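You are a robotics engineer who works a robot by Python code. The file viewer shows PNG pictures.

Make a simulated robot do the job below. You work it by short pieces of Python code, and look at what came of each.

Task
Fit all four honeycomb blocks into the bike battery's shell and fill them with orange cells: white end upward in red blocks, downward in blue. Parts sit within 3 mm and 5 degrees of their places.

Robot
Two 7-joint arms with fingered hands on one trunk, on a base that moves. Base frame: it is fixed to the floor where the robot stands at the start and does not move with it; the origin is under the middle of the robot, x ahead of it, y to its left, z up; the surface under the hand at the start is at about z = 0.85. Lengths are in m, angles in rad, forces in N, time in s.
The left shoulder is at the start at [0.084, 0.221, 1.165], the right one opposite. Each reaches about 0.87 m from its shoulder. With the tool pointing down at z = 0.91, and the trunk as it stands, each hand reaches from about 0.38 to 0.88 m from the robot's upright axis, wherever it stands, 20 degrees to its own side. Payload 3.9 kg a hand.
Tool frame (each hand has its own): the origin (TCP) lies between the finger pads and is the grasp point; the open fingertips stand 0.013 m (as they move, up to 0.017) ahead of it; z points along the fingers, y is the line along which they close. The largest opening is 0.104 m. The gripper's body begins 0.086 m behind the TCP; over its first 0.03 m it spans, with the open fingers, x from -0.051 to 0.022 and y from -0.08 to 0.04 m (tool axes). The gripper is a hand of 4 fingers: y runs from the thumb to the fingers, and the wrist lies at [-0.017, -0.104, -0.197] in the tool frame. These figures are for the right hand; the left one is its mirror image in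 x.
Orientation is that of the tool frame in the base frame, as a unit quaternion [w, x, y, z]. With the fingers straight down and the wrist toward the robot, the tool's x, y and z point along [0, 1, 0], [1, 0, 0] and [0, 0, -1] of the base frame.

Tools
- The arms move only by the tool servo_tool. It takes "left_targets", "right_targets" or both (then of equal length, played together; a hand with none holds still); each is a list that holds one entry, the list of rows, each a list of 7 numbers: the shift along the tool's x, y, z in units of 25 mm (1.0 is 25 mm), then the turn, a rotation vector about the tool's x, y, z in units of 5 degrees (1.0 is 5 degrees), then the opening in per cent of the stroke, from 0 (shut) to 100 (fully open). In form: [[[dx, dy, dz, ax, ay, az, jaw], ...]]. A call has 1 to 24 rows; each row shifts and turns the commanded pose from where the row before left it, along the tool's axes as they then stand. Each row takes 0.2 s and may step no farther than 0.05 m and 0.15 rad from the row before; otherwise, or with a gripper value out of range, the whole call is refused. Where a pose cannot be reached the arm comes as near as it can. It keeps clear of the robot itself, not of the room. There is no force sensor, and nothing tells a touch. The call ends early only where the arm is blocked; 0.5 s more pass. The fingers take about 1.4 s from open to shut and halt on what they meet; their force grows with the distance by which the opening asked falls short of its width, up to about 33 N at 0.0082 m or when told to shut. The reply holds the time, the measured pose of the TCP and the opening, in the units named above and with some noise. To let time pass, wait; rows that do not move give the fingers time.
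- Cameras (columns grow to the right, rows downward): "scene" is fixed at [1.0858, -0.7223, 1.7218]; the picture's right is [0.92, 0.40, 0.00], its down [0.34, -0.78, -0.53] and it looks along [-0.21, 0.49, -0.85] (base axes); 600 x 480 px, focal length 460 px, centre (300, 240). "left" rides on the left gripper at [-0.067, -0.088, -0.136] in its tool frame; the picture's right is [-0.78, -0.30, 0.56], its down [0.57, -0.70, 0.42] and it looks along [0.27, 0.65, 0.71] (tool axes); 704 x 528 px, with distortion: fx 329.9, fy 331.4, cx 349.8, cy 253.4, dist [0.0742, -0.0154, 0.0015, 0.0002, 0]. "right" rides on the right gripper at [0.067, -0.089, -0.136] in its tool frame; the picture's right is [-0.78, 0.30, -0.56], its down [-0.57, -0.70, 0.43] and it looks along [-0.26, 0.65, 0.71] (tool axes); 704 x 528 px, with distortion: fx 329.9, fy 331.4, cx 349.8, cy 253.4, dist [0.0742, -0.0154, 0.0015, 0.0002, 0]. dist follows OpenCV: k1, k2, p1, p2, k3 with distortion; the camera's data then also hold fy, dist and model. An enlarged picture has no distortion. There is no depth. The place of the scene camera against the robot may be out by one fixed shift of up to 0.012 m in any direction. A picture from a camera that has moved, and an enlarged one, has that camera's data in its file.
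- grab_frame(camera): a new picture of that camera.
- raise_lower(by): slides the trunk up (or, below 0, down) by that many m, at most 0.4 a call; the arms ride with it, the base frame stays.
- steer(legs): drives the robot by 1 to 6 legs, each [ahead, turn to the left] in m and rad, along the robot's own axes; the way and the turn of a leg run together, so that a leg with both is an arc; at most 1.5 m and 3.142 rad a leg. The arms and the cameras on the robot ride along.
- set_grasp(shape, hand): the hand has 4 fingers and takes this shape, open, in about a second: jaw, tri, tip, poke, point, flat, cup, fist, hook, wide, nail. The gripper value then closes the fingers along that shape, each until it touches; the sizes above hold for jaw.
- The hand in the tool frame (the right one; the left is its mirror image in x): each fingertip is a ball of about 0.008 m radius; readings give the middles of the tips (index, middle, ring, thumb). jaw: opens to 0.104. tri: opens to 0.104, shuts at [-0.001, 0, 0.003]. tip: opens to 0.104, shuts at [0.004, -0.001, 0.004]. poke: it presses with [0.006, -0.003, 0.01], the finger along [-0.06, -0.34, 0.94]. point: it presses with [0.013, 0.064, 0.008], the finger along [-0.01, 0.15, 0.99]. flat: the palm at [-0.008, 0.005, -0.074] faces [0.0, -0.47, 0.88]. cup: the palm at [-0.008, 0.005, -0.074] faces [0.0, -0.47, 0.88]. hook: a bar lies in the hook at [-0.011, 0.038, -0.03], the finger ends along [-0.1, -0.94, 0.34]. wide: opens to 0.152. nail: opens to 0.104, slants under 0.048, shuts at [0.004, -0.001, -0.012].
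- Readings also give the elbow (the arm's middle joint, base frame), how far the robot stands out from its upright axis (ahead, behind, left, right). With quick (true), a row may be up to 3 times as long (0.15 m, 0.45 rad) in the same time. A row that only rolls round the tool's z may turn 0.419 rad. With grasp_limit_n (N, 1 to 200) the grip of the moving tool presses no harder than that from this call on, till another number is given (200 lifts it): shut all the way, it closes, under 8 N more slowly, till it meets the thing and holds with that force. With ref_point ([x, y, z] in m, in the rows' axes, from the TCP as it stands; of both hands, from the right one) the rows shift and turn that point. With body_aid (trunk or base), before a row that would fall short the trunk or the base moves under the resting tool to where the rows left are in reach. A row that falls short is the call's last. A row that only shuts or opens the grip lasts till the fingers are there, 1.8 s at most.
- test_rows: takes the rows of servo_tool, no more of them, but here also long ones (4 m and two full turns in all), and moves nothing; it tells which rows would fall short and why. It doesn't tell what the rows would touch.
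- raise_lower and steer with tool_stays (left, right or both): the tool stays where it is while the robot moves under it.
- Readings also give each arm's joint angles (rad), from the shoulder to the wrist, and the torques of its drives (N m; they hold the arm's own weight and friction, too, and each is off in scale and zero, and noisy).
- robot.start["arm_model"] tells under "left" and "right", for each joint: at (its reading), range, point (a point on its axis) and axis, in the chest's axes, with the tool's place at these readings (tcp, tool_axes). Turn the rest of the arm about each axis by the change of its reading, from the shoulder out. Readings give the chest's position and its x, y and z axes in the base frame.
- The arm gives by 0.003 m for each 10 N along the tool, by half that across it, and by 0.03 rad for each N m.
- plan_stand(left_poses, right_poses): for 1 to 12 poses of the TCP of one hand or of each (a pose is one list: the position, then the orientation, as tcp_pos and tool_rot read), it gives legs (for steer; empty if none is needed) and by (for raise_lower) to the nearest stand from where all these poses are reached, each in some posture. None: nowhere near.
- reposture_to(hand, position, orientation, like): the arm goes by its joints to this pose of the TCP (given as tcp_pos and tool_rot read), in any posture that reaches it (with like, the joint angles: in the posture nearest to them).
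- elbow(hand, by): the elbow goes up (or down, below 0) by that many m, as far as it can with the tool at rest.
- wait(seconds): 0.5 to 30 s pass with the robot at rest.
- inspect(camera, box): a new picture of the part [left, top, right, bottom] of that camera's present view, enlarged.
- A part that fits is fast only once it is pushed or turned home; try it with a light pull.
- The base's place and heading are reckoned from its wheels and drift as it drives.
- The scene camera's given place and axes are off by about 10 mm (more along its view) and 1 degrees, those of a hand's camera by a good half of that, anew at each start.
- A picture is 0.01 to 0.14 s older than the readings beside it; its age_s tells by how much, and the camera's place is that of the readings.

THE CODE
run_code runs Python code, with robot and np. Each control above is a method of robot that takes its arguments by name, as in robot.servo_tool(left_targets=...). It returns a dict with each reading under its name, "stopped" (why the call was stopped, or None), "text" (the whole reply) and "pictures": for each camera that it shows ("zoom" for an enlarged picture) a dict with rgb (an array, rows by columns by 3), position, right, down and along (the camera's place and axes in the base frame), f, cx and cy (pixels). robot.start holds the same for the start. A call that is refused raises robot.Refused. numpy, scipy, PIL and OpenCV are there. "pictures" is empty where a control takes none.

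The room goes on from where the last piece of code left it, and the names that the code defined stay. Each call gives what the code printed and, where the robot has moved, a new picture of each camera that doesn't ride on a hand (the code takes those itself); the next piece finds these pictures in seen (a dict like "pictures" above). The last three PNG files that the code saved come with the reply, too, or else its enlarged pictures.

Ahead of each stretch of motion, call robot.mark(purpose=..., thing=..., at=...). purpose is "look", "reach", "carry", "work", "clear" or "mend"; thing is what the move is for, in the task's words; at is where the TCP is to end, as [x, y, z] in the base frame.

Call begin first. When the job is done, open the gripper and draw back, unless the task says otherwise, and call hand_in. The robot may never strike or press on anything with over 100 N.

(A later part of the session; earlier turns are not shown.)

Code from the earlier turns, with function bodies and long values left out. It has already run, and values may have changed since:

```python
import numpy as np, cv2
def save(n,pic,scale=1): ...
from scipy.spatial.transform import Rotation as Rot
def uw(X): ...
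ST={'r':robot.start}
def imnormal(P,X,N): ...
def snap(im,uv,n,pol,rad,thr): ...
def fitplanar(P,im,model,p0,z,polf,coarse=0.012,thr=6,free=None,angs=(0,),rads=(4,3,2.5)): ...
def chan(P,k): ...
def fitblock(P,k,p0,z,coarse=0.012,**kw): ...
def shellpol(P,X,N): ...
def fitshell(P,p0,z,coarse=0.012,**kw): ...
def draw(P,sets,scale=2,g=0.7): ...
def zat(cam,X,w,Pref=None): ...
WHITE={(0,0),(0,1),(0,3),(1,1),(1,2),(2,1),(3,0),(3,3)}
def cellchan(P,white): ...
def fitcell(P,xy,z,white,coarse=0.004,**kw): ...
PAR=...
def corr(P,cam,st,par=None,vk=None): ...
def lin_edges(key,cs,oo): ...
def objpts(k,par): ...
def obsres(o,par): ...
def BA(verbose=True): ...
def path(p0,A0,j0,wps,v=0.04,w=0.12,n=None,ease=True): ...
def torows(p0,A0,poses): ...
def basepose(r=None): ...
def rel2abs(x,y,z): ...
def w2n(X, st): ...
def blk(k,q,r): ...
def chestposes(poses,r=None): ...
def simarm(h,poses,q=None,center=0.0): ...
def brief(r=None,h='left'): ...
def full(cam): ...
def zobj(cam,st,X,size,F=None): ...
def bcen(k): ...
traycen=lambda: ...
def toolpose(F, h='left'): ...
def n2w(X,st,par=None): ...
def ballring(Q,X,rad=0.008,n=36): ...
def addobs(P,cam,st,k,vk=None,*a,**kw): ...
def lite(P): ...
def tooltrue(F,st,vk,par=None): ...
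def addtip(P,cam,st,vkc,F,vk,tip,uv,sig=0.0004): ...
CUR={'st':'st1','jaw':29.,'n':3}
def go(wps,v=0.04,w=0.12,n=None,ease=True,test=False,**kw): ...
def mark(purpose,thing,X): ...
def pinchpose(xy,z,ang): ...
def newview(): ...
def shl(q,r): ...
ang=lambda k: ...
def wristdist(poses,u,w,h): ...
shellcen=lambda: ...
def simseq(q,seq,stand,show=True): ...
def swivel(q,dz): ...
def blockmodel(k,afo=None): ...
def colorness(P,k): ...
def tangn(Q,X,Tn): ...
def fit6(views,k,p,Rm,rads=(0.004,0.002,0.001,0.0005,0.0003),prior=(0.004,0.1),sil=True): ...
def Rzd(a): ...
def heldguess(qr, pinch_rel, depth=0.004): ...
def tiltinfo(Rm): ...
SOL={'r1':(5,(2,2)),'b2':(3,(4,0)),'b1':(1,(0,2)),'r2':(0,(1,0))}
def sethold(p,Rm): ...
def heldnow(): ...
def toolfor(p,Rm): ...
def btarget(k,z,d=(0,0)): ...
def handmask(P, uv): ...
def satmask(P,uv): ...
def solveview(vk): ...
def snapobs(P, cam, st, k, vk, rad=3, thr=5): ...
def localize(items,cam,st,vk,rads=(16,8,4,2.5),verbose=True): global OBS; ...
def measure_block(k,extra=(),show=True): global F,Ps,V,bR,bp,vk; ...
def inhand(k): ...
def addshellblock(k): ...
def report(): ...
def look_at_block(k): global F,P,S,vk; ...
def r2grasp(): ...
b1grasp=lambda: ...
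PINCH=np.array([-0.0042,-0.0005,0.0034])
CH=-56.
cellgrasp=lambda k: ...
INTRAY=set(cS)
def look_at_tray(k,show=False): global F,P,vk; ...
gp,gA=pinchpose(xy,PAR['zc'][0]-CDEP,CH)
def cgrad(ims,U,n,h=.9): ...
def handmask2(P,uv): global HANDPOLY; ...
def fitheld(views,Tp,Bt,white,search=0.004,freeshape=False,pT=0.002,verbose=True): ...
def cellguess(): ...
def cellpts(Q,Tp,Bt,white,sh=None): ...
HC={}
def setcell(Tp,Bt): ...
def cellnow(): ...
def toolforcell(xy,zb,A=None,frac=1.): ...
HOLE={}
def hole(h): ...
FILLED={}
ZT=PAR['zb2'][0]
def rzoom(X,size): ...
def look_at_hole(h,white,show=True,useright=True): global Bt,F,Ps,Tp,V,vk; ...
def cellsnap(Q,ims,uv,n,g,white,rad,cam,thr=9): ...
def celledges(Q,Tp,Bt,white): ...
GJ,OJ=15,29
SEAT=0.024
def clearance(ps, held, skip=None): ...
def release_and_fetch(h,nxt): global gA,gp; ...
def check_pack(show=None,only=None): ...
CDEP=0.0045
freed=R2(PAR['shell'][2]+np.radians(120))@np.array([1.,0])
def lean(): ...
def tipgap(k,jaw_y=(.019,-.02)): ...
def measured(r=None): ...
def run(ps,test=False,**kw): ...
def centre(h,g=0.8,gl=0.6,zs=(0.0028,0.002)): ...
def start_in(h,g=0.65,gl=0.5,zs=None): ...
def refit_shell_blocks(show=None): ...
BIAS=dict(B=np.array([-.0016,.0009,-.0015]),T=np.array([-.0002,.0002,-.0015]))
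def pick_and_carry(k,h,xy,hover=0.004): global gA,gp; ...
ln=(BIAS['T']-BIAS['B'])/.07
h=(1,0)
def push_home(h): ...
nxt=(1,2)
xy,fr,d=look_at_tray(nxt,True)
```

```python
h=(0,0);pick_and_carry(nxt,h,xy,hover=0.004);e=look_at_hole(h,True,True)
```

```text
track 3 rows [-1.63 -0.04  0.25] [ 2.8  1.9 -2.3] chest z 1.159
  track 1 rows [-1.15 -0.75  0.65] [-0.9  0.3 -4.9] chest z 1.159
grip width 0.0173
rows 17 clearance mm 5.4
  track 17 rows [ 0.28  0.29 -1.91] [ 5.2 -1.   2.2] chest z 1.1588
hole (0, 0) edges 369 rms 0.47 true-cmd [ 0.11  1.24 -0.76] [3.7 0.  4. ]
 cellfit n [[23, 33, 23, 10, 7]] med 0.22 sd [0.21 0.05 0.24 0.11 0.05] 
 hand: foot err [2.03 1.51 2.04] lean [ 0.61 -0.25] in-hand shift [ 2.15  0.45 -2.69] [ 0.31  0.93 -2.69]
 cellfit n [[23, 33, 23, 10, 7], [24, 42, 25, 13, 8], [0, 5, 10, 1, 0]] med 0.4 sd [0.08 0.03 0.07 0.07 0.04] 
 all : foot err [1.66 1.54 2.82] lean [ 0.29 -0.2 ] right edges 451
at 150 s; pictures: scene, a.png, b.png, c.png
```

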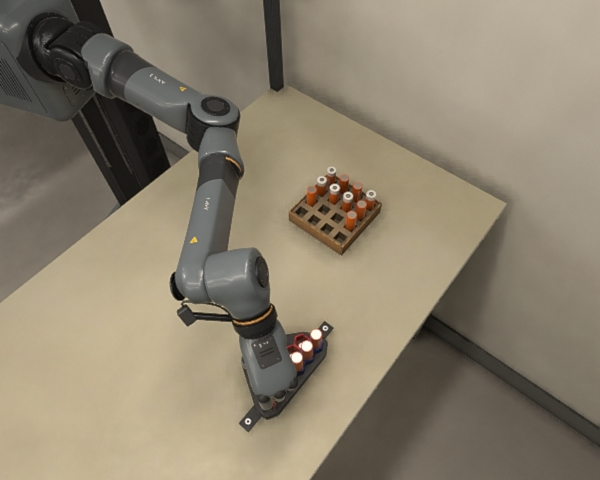

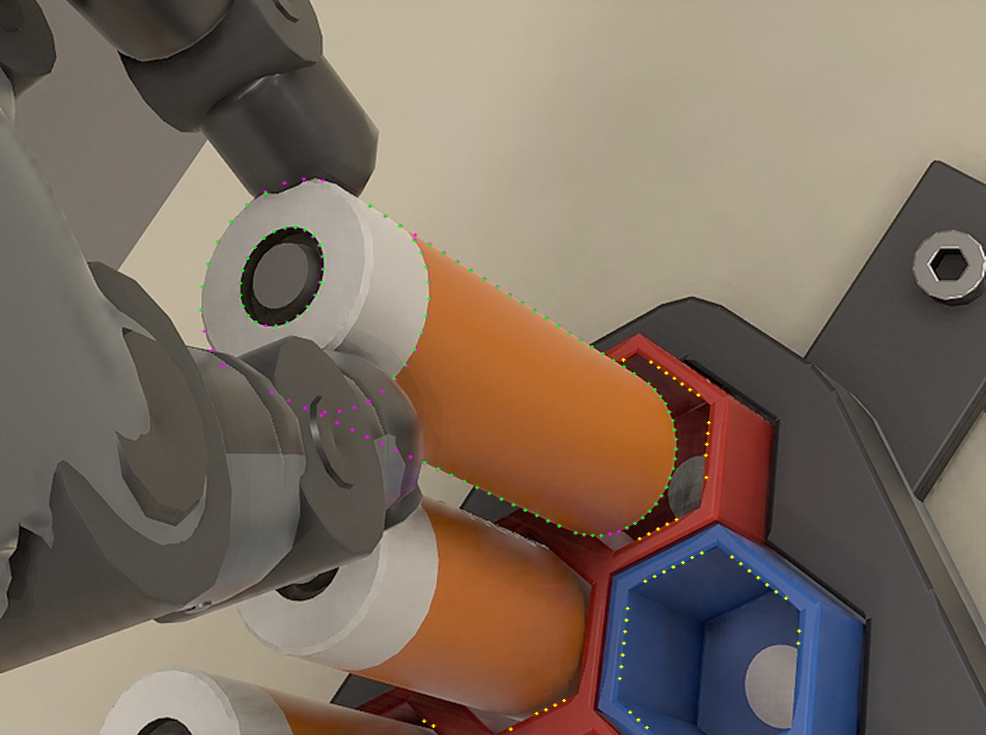

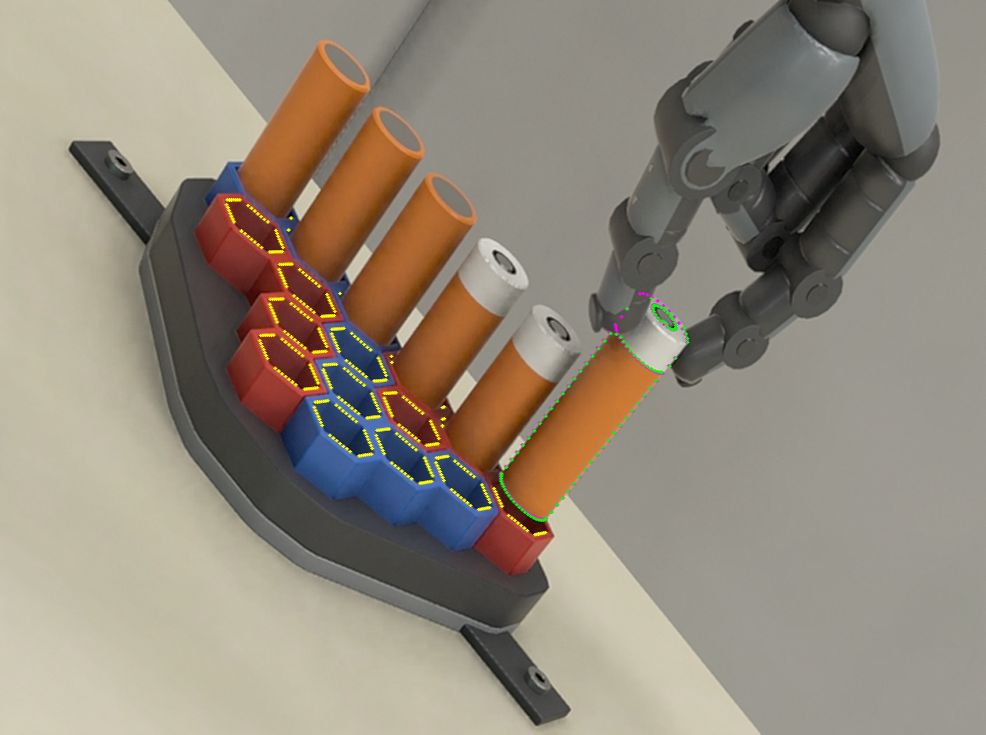

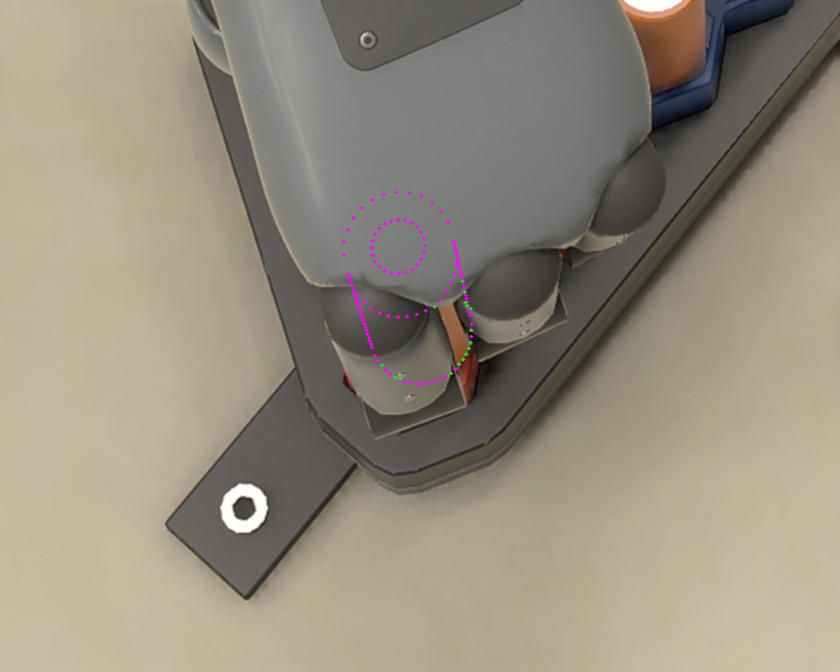

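```python
def nudge(d,zs,A=None):
    B=cellnow()[1];run([(*toolforcell(B[:2]+np.array(d)*1e-3,ZT+z*1e-3,A,0),GJ) for z in zs])
nudge((-1.6,-0.5),(2.0,0.5,-1.8));e=look_at_hole(h,True,False)
```

```text
track 3 rows [-1.74 -0.5   0.01] [ 5.2 -1.  -0.4] chest z 1.1588
hole (0, 0) edges 379 rms 0.52 true-cmd [-0.98 -0.06  0.87] [ 1.6 -2.7  0. ]
 hand: foot err [ 0.81  0.8  -1.25] lean [-0.56  0.14] in-hand shift [ 0.68  0.22 -0.32] [ 1.54 -0.31 -0.32]
 all : foot err [-0.32  0.87 -0.89] lean [0.17 0.11] right edges 430
at 151 s; pictures: scene, 601_zoom.png, 602_zoom.png, 604_zoom.png
```

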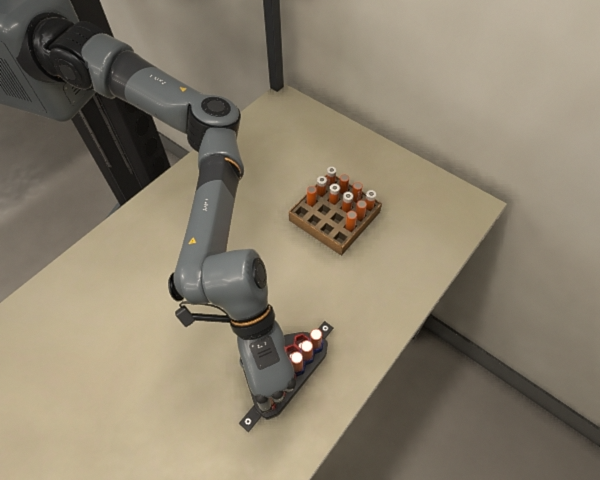

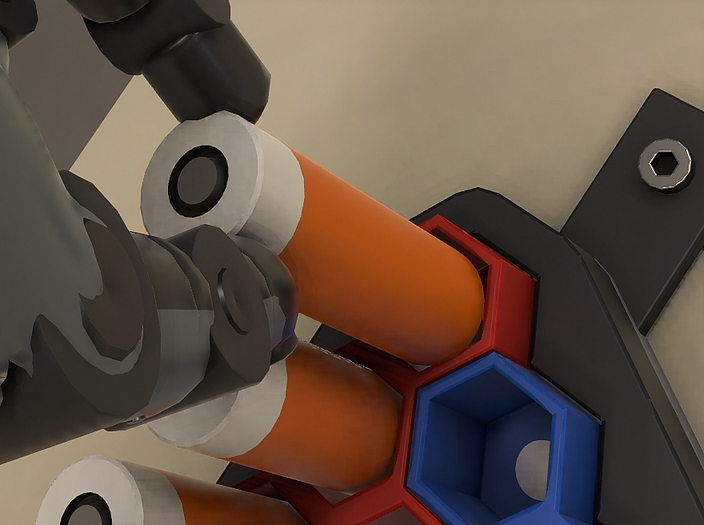

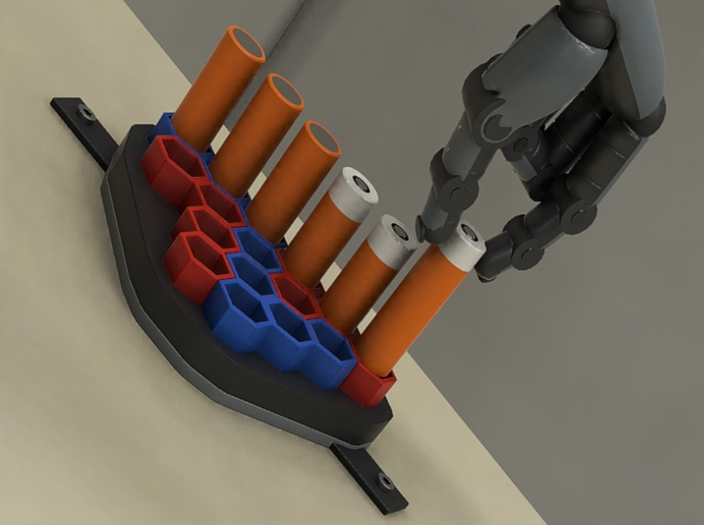

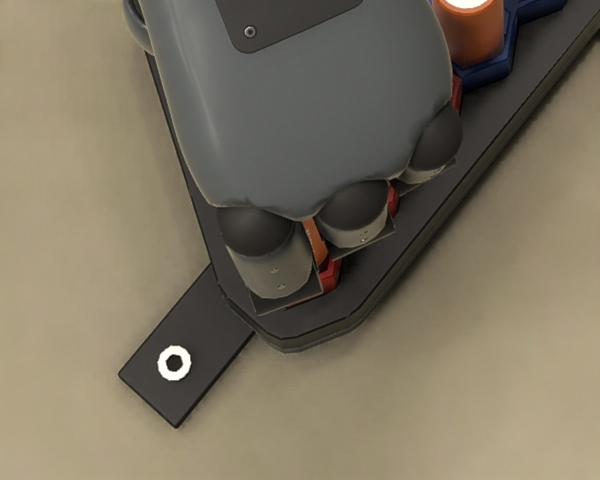

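```python
nudge((0.2,-0.6),(-1.3,-2.7,-4.2));e=look_at_hole(h,True,False)
```

```text
track 3 rows [-1.64 -0.28 -0.09] [ 5.2 -1.  -0.4] chest z 1.1588
hole (0, 0) edges 358 rms 0.52 true-cmd [ 0.02 -0.17 -0.21] [-0.3  0.6  0.3]
 hand: foot err [ 1.28  0.49 -4.79] lean [-0.65  0.07] in-hand shift [ 0.38  0.34 -0.39] [ 1.43  0.42 -0.38]
 all : foot err [ 0.48  0.51 -4.18] lean [-0.44  0.12] right edges 430
at 152 s; pictures: scene, 609_zoom.png, 610_zoom.png, 612_zoom.png
```

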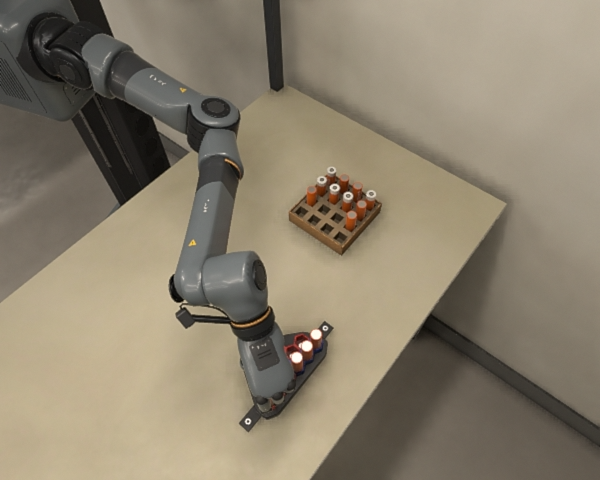

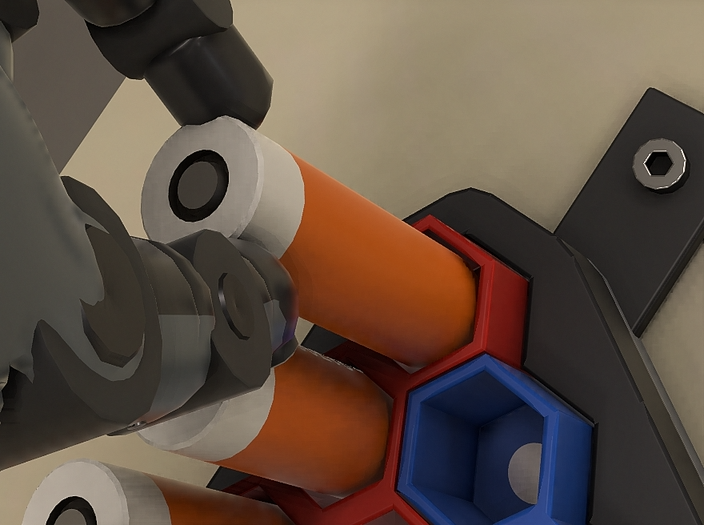

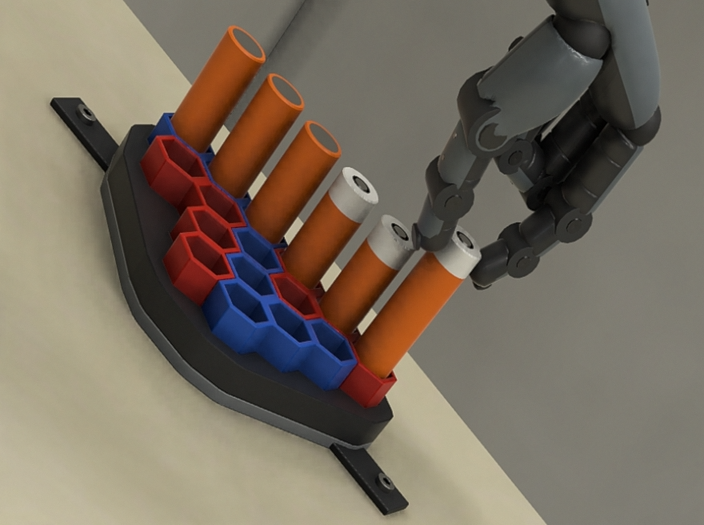

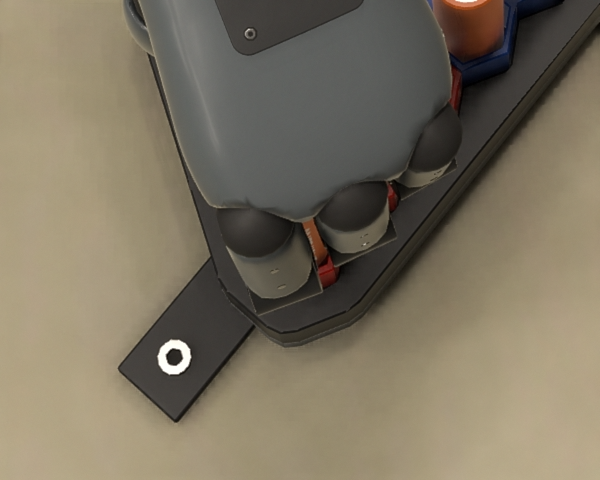

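```python
push_home(h)
nxt=(2,1);release_and_fetch(h,nxt)
refit_shell_blocks();check_pack('bc');xy,fr,d=look_at_tray(nxt,True)
```

```text
track 4 rows [-2.95  0.58 -0.27] [ 5.2 -1.  -0.4] chest z 1.1588
  track 1 rows [-2.65  0.87 -1.37] [ 5.2 -1.  -0.4] chest z 1.1588
  track 14 rows [-0.71 -1.26 -0.27] [ 1.5 -0.7 -2.4] chest z 1.1602
 r1 moved [ 0.   -0.    0.03] 0.78; b2 moved [0.08 0.02 2.06] 0.55; b1 moved [-0.    0.01  0.22] 0.85; r2 moved [ 0.14 -0.11  1.46] 0.52;
 cell (5, 0) white down top - seat [-0.1  0.6 -0. ] fits 1.0 1.0
 cell (4, 0) white down top - seat [ 0.4  0.1 -0. ] fits 1.0 1.0
 cell (3, 0) white down top - seat [-0.3  0.   0. ] fits 1.0 1.0
 cell (2, 0) white up top - seat [-0.1  0.3 -0. ] fits 1.0 1.0
 cell (1, 0) white up top - seat [ 0.  -0.3 -0. ] fits 1.0 1.0
 cell (0, 0) white up top - seat [-0.3  0.3 -0. ] fits 1.0 1.0
vL57 [ 1.77 -0.8  -0.93 -1.56 -0.95  2.13] +- [0.21 0.28 0.19 1.7  1.48 0.67] [((0, 1), 18, 0.29), ((2, 1), 14, 0.18), ((1, 0), 12, 0.42), ((3, 2), 21, 0.13), ((1, 1), 24, 0.25), ((0, 1), 24, 0.25), ((0, 2), 24, 0.42), ((0, 0), 24, 0.27)]
tray: true-cmd [ 3.13 -0.63 -2.86] [-2.8  3.1 -2. ] cell off [-0.02  0.02] 1.0 n 8
at 158 s; pictures: scene, b.png, c.png, a.png
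```

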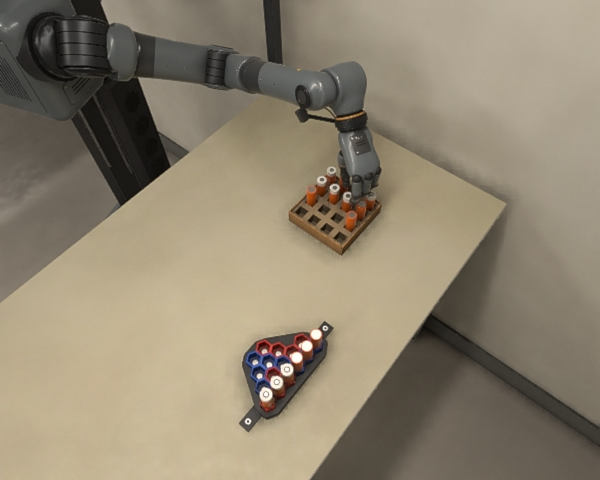

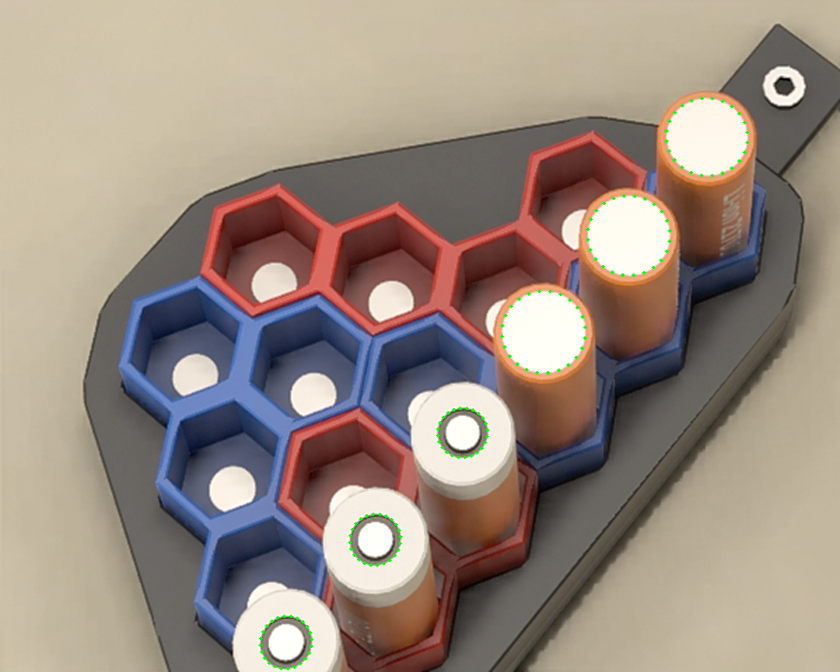

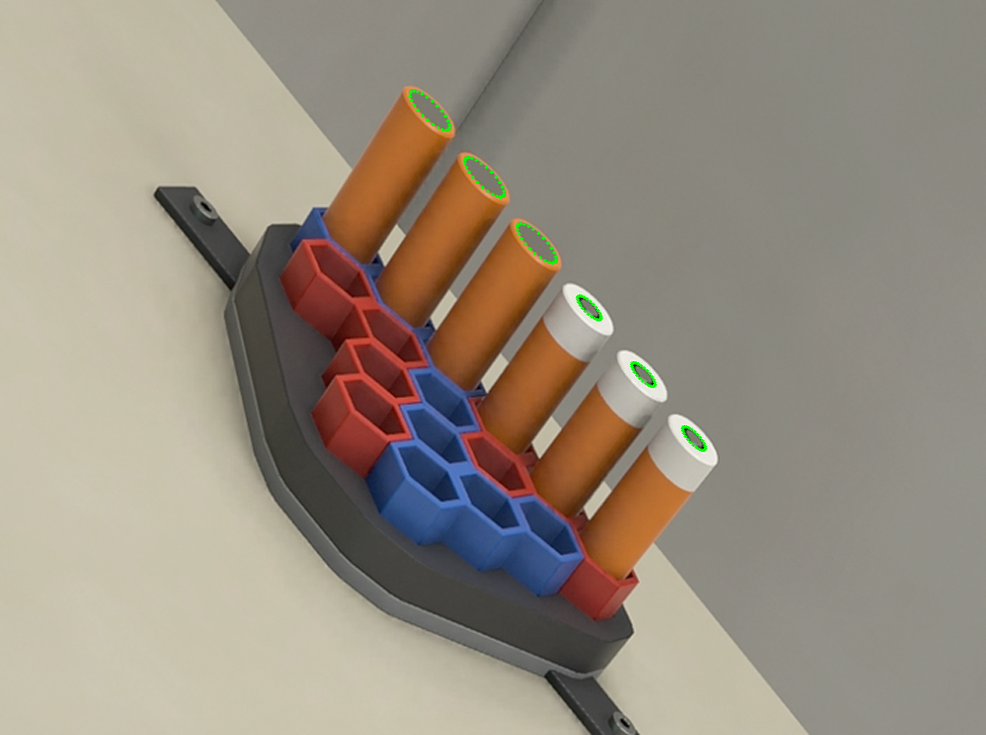

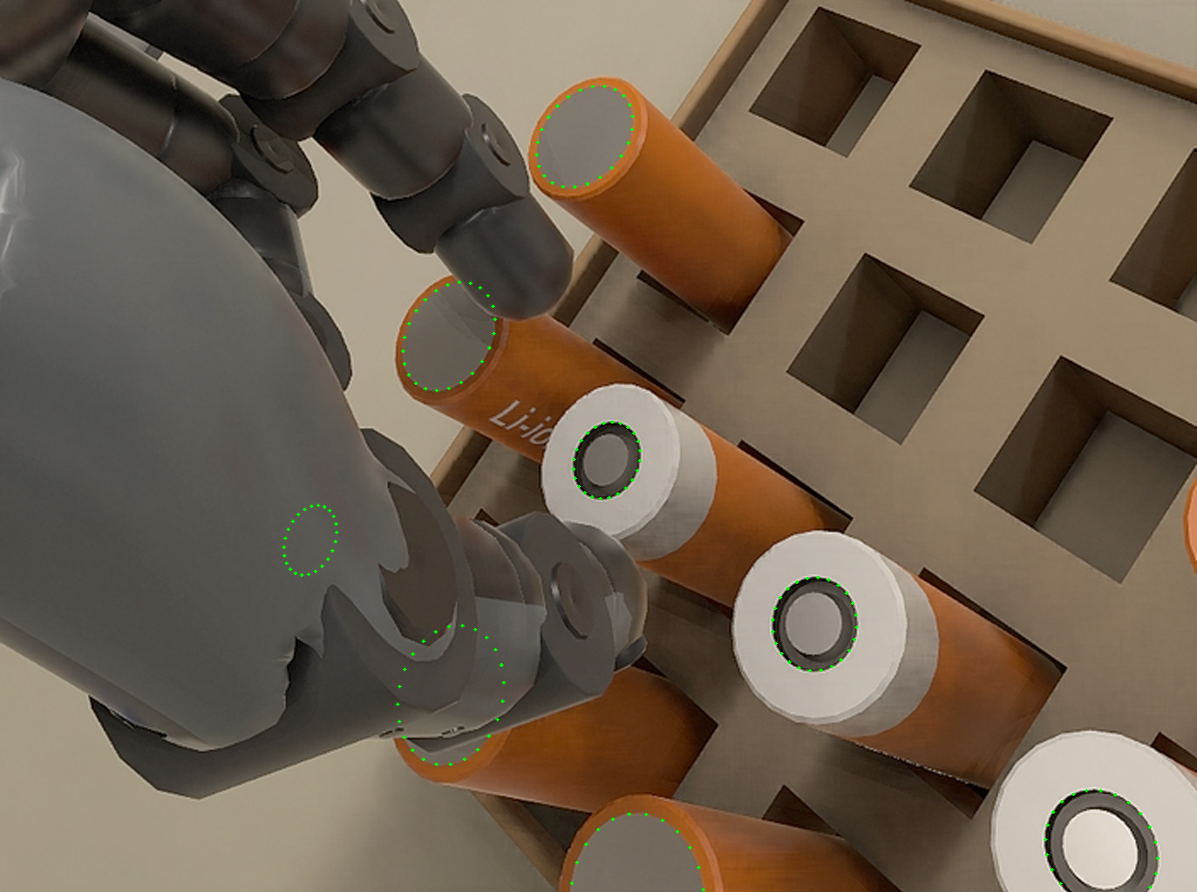

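```python
BIAS=dict(B=np.array([-.0016,.0012,-.0017]),T=np.array([-.0002,.0004,-.0017]))
h=(4,1);pick_and_carry(nxt,h,xy,hover=0.004);e=look_at_hole(h,True,True)
```

```text
track 3 rows [-1.94  0.18  0.28] [ 2.3  4.  -4.3] chest z 1.1602
  track 1 rows [-1.94  0.08  0.28] [ 0.5  3.2 -4.3] chest z 1.1602
grip width 0.0163
rows 14 clearance mm 4.0
  track 14 rows [-2.68 -1.85 -0.87] [ 5.2 -1.5 -2.5] chest z 1.1585
hole (4, 1) edges 471 rms 0.37 true-cmd [-3.36 -1.9   1.34] [ 4.  -2.9 -0.1]
 cellfit n [[20, 34, 25, 8, 7]] med 0.12 sd [0.18 0.04 0.2  0.1  0.04] 
 hand: foot err [-2.45 -1.98  5.01] lean [1.   0.49] in-hand shift [ 1.63  1.2  -2.01] [-0.89  0.85 -2.01]
 cellfit n [[21, 34, 25, 9, 7], [24, 41, 25, 13, 10], [0, 23, 15, 4, 7]] med 0.4 sd [0.06 0.03 0.05 0.06 0.04] 
 all : foot err [-2.2  -1.99  4.44] lean [1.28 0.46] right edges 421
at 164 s; pictures: scene, a.png, b.png, c.png
```

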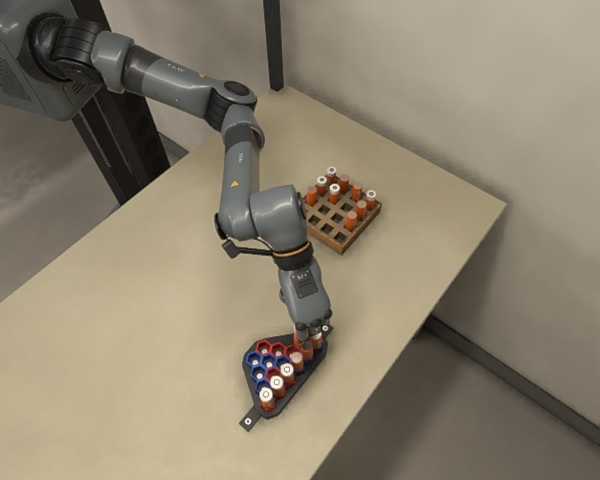

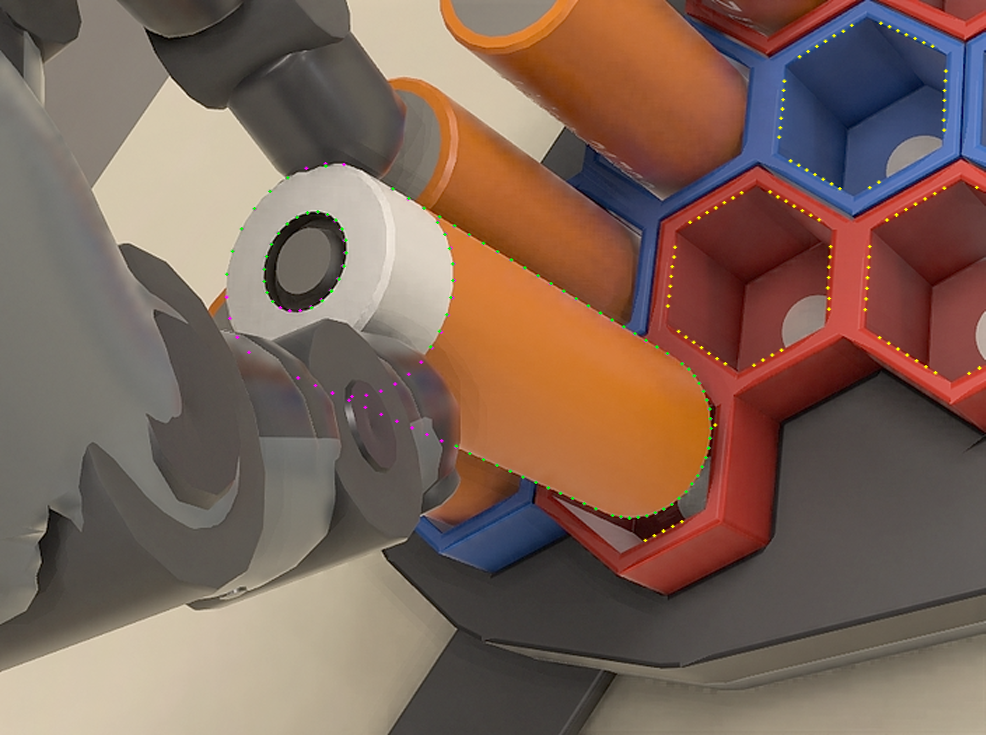

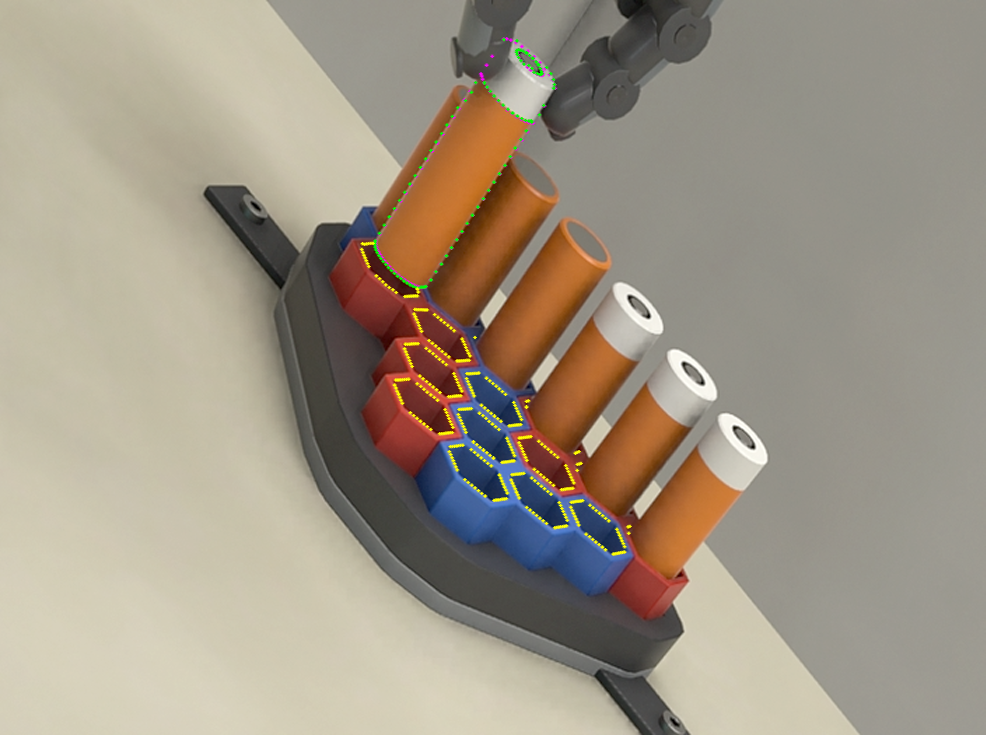

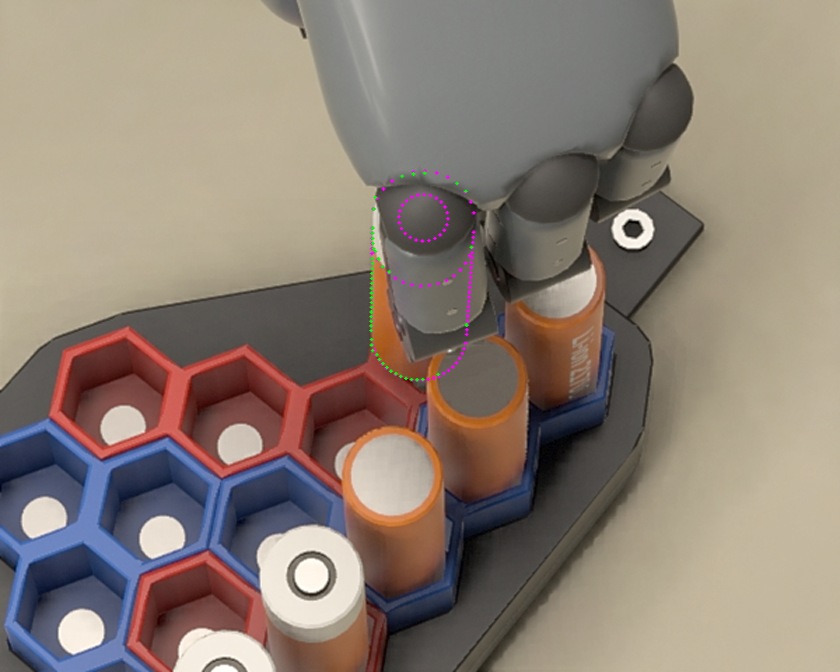

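```python
A=toolforcell(hole(h),ZT,frac=.5)[1]
nudge((1.6,1.4),(3.0,1.5),A);e=look_at_hole(h,True,False)
```

```text
track 2 rows [-1.95 -1.28 -1.16] [1.7 3.3 0.1] chest z 1.1585
hole (4, 1) edges 495 rms 0.37 true-cmd [ 0.54  1.5  -0.43] [-2.   3.6  0.7]
 hand: foot err [0.4  0.36 1.76] lean [0.26 1.07] in-hand shift [-0.01  0.48  0.67] [ 0.71 -0.41  0.67]
 all : foot err [0.62 0.34 1.26] lean [0.49 1.04] right edges 415
at 165 s; pictures: scene, 639_zoom.png, 640_zoom.png, 642_zoom.png
```

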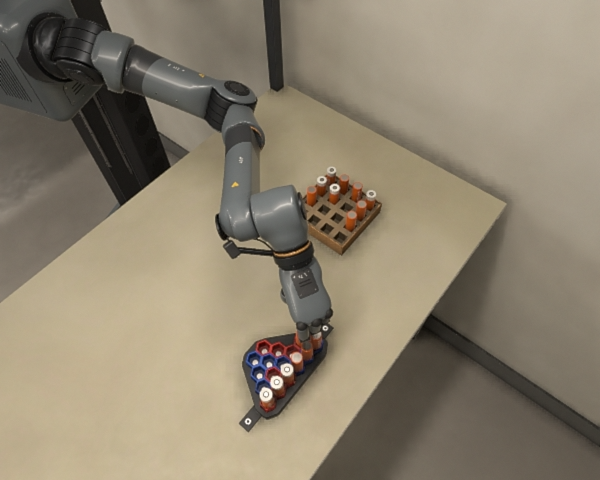

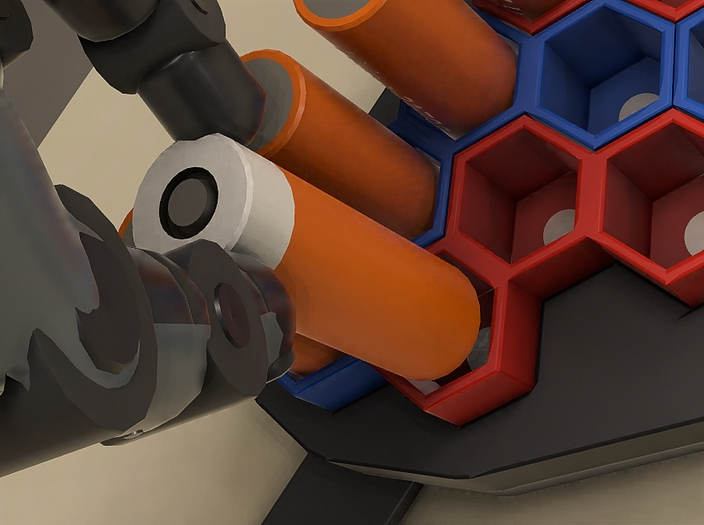

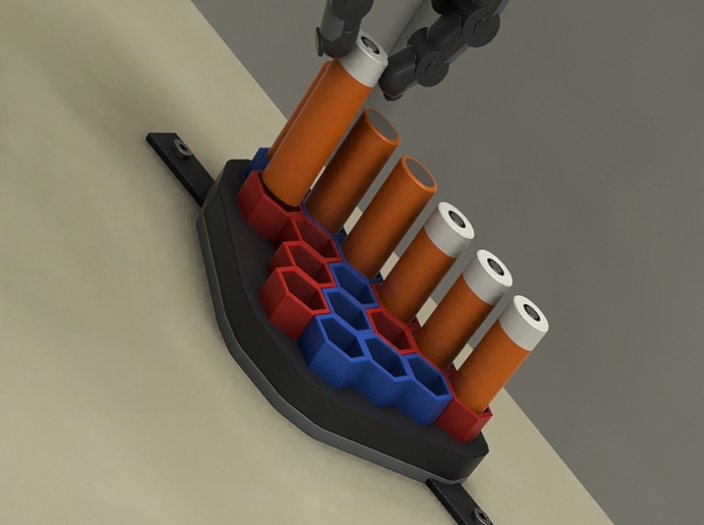

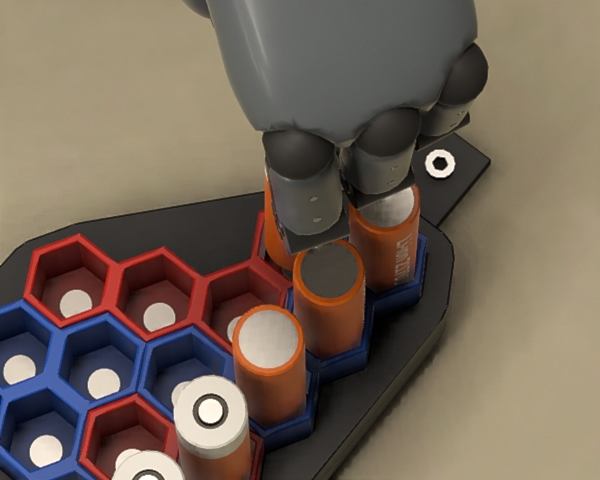

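```python
nudge((-0.3,-0.3),(0.0,-2.0,-4.0));e=look_at_hole(h,True,True)
def tipz():
    ft=np.array(ST['r']['left_fingertips']);return np.array([(CUR['p']+CUR['A']@f) for f in ft])
print(ST['r']['left_fingertips']);X=tipz();print(np.round(X,4));print('tip bottoms over seated tops, mm',np.round((X[:,2]-.008-(ZT+.046))*1e3,1))
```

```text
track 3 rows [-1.56 -0.94  2.5 ] [-0.3 -1.9 -2.5] chest z 1.1585
hole (4, 1) edges 447 rms 0.36 true-cmd [1.07 0.33 2.75] [-1.4 -1.3 -1.4]
 cellfit n [[19, 35, 25, 10, 8]] med 0.18 sd [0.23 0.05 0.24 0.14 0.05] 
 hand: foot err [-2.6  -1.22 -0.53] lean [4.17 2.48] in-hand shift [0.5  0.16 0.49] [-4.08 -1.5   0.72]
 cellfit n [[19, 35, 25, 10, 8], [24, 37, 25, 13, 12], [0, 23, 17, 5, 5]] med 0.35 sd [0.05 0.03 0.04 0.06 0.04] 
 all : foot err [-2.59 -1.22 -0.64] lean [4.26 2.47] right edges 395
[[-0.0078, 0.0139, 0.0036], [0.0106, -0.0031, -0.0555], [0.0298, -0.0049, -0.063], [-0.0006, -0.0178, 0.0032]]
[[ 0.9809 -0.4563  0.9507]
 [ 0.9787 -0.4309  1.0096]
 [ 0.99   -0.4153  1.0174]
 [ 0.9622 -0.4297  0.9504]]
tip bottoms over seated tops, mm [11.6 70.5 78.2 11.2]
at 166 s; pictures: scene, a.png, b.png, c.png
```

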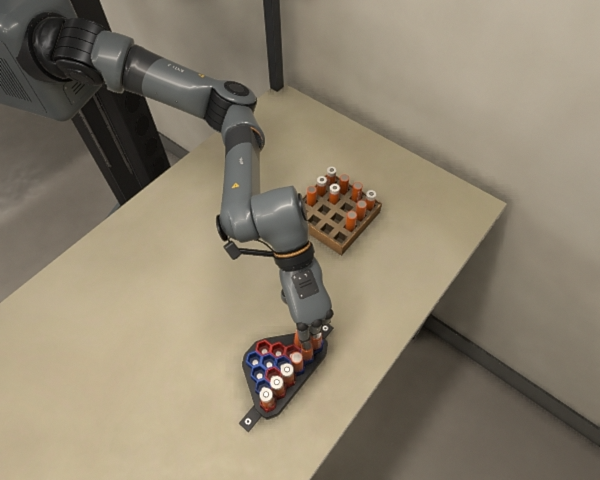

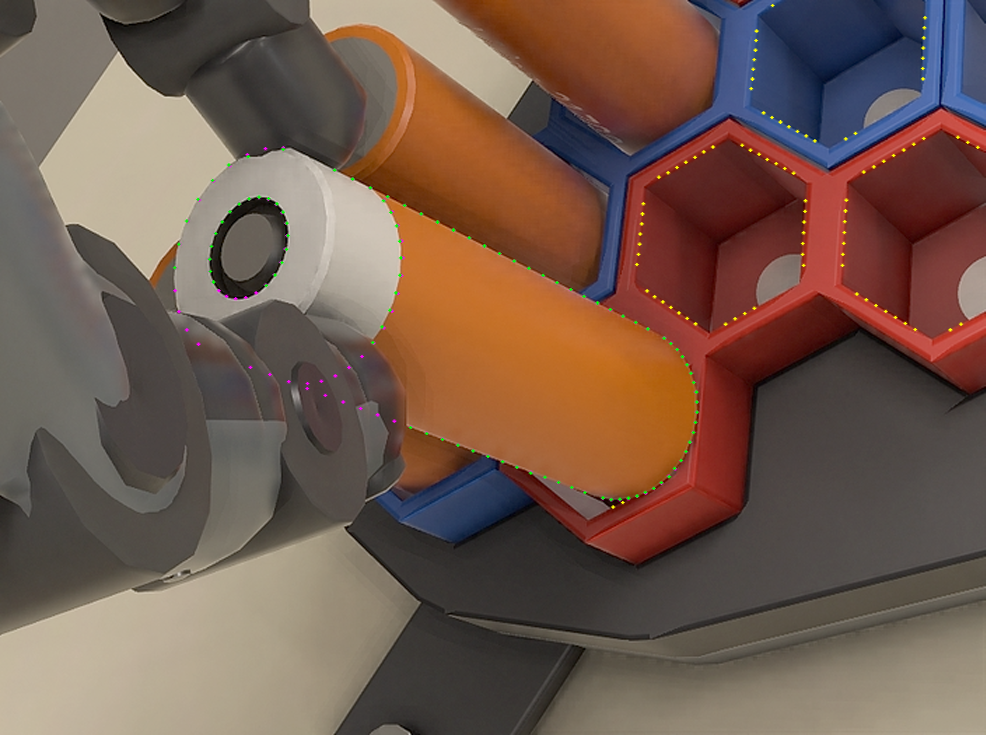

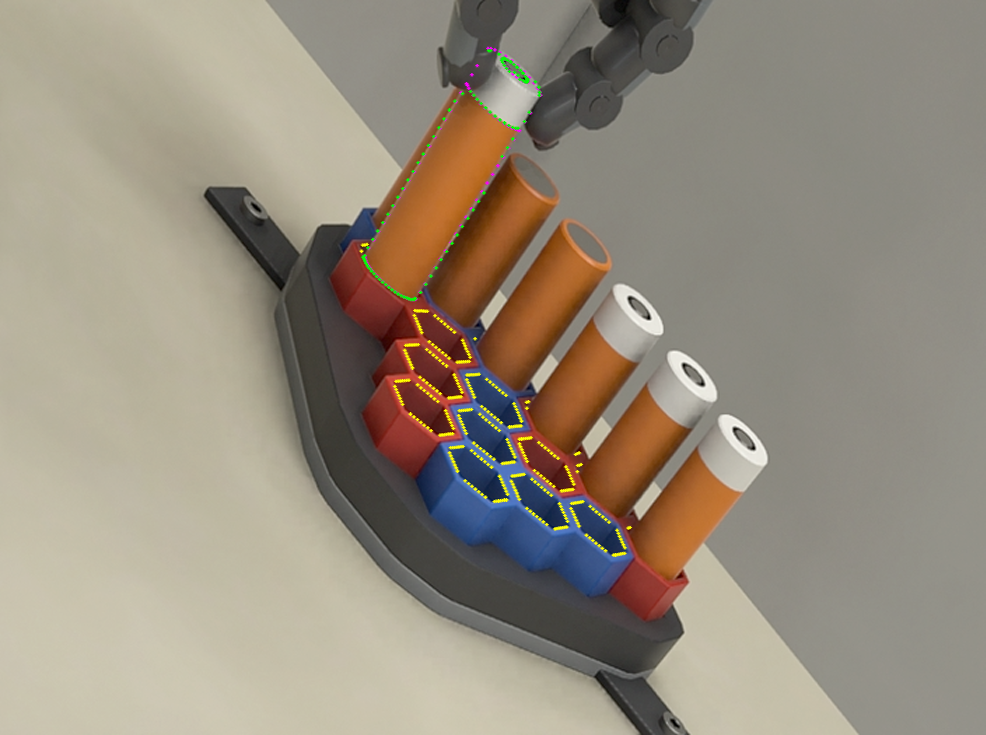

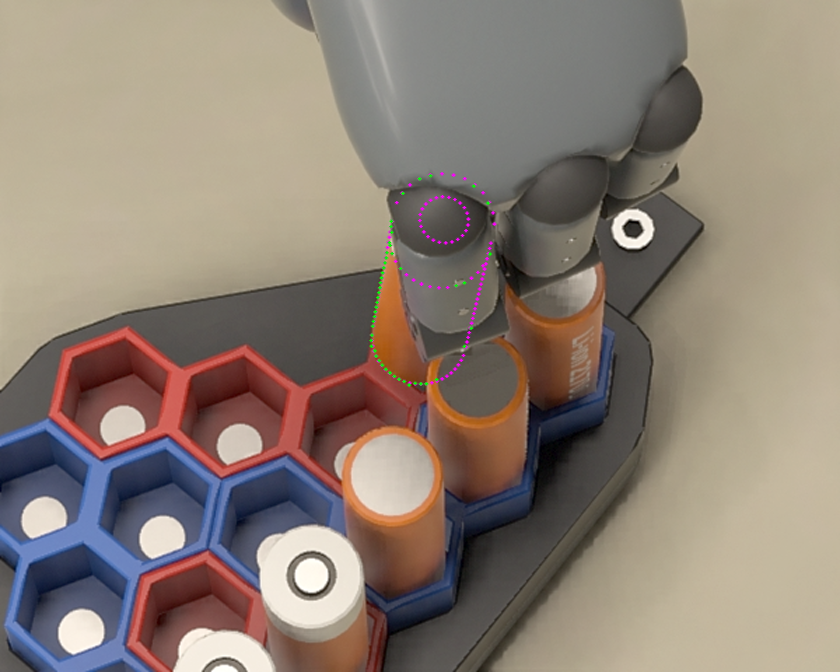

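```python
mark('mend','orange cell',CUR['p']+[0,0,.003])
CUR['p']=CUR['p']-np.array([0.0007,0.0002,0.0024])   # where the arm is aiming while the cell presses on the rim
run([(CUR['p']+[0,0,.003],CUR['A'],GJ),(CUR['p']+[0,0,.0052],CUR['A'],GJ)]);e=look_at_hole(h,True,False)
```

```text
track 2 rows [-1.55 -0.47 -1.5 ] [ 1.8  3.3 -2.5] chest z 1.1585
hole (4, 1) edges 479 rms 0.35 true-cmd [ 0.85  0.6  -0.89] [1.6 1.5 0.3]
 hand: foot err [-1.87 -0.24  1.69] lean [3.95 2.43] in-hand shift [0.19 0.54 0.44] [0.67 0.47 0.41]
 all : foot err [-1.9  -0.24  1.65] lean [4.02 2.46] right edges 413
at 167 s; pictures: scene, 655_zoom.png, 656_zoom.png, 658_zoom.png
```

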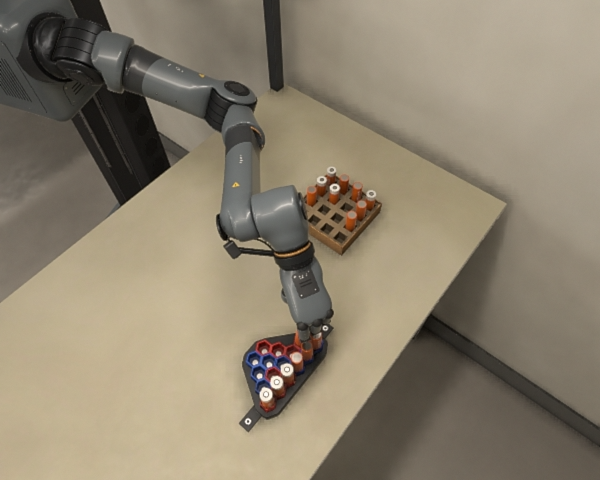

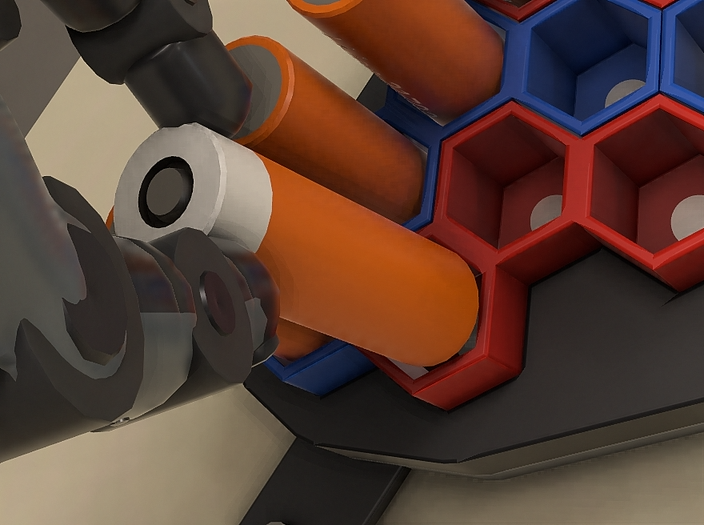

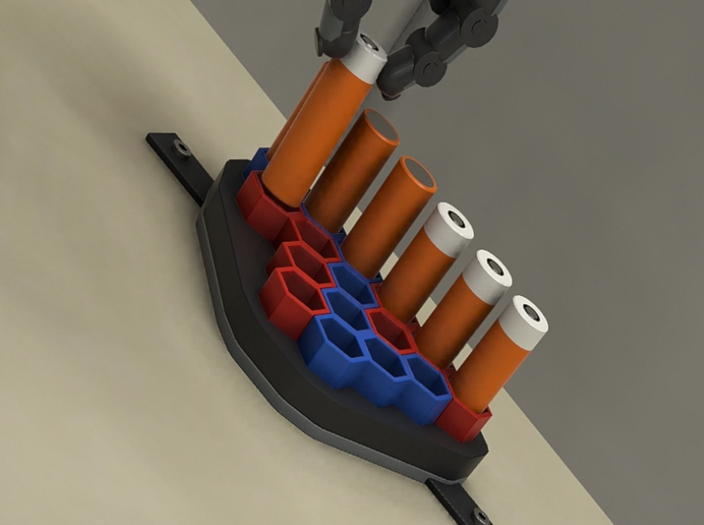

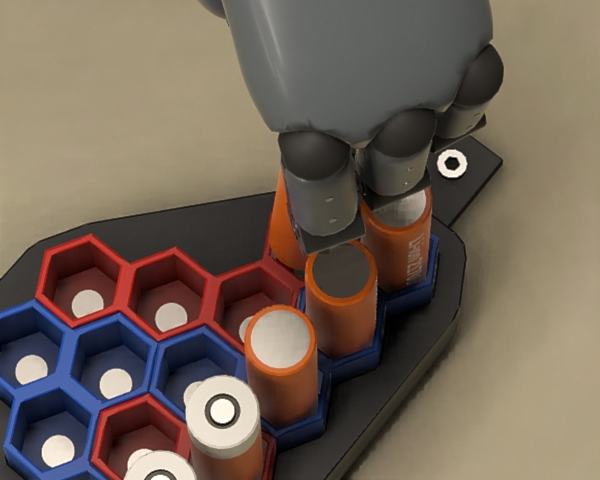

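```python
def steer_cell(d,z,frac,n=3):
    B=cellnow()[1];ps=[]
    for i in range(1,n+1):
        s=(1-np.cos(np.pi*i/n))/2 if n>2 else i/n
        A=toolforcell(hole(h),ZT,frac=frac*s)[1]
        ps.append((*toolforcell(B[:2]+np.array(d)*1e-3*s,B[2]+(ZT+z*1e-3-B[2])*s,A,0),GJ))
    run(ps)
steer_cell((1.0,0.0),1.6,0.8);e=look_at_hole(h,True,False)
```

```text
track 3 rows [-0.68  0.55 -1.01] [ 3.7  1.  -2.9] chest z 1.1585
hole (4, 1) edges 477 rms 0.41 true-cmd [0.09 0.54 1.7 ] [ 0.5 -3.4  0.1]
 hand: foot err [-2.29 -0.04  3.28] lean [1.45 0.8 ] in-hand shift [-0.69  0.02 -0.04] [-1.71 -0.38 -0.02]
 all : foot err [-1.99 -0.07  2.63] lean [1.81 0.78] right edges 417
at 168 s; pictures: scene, 663_zoom.png, 664_zoom.png, 666_zoom.png
```

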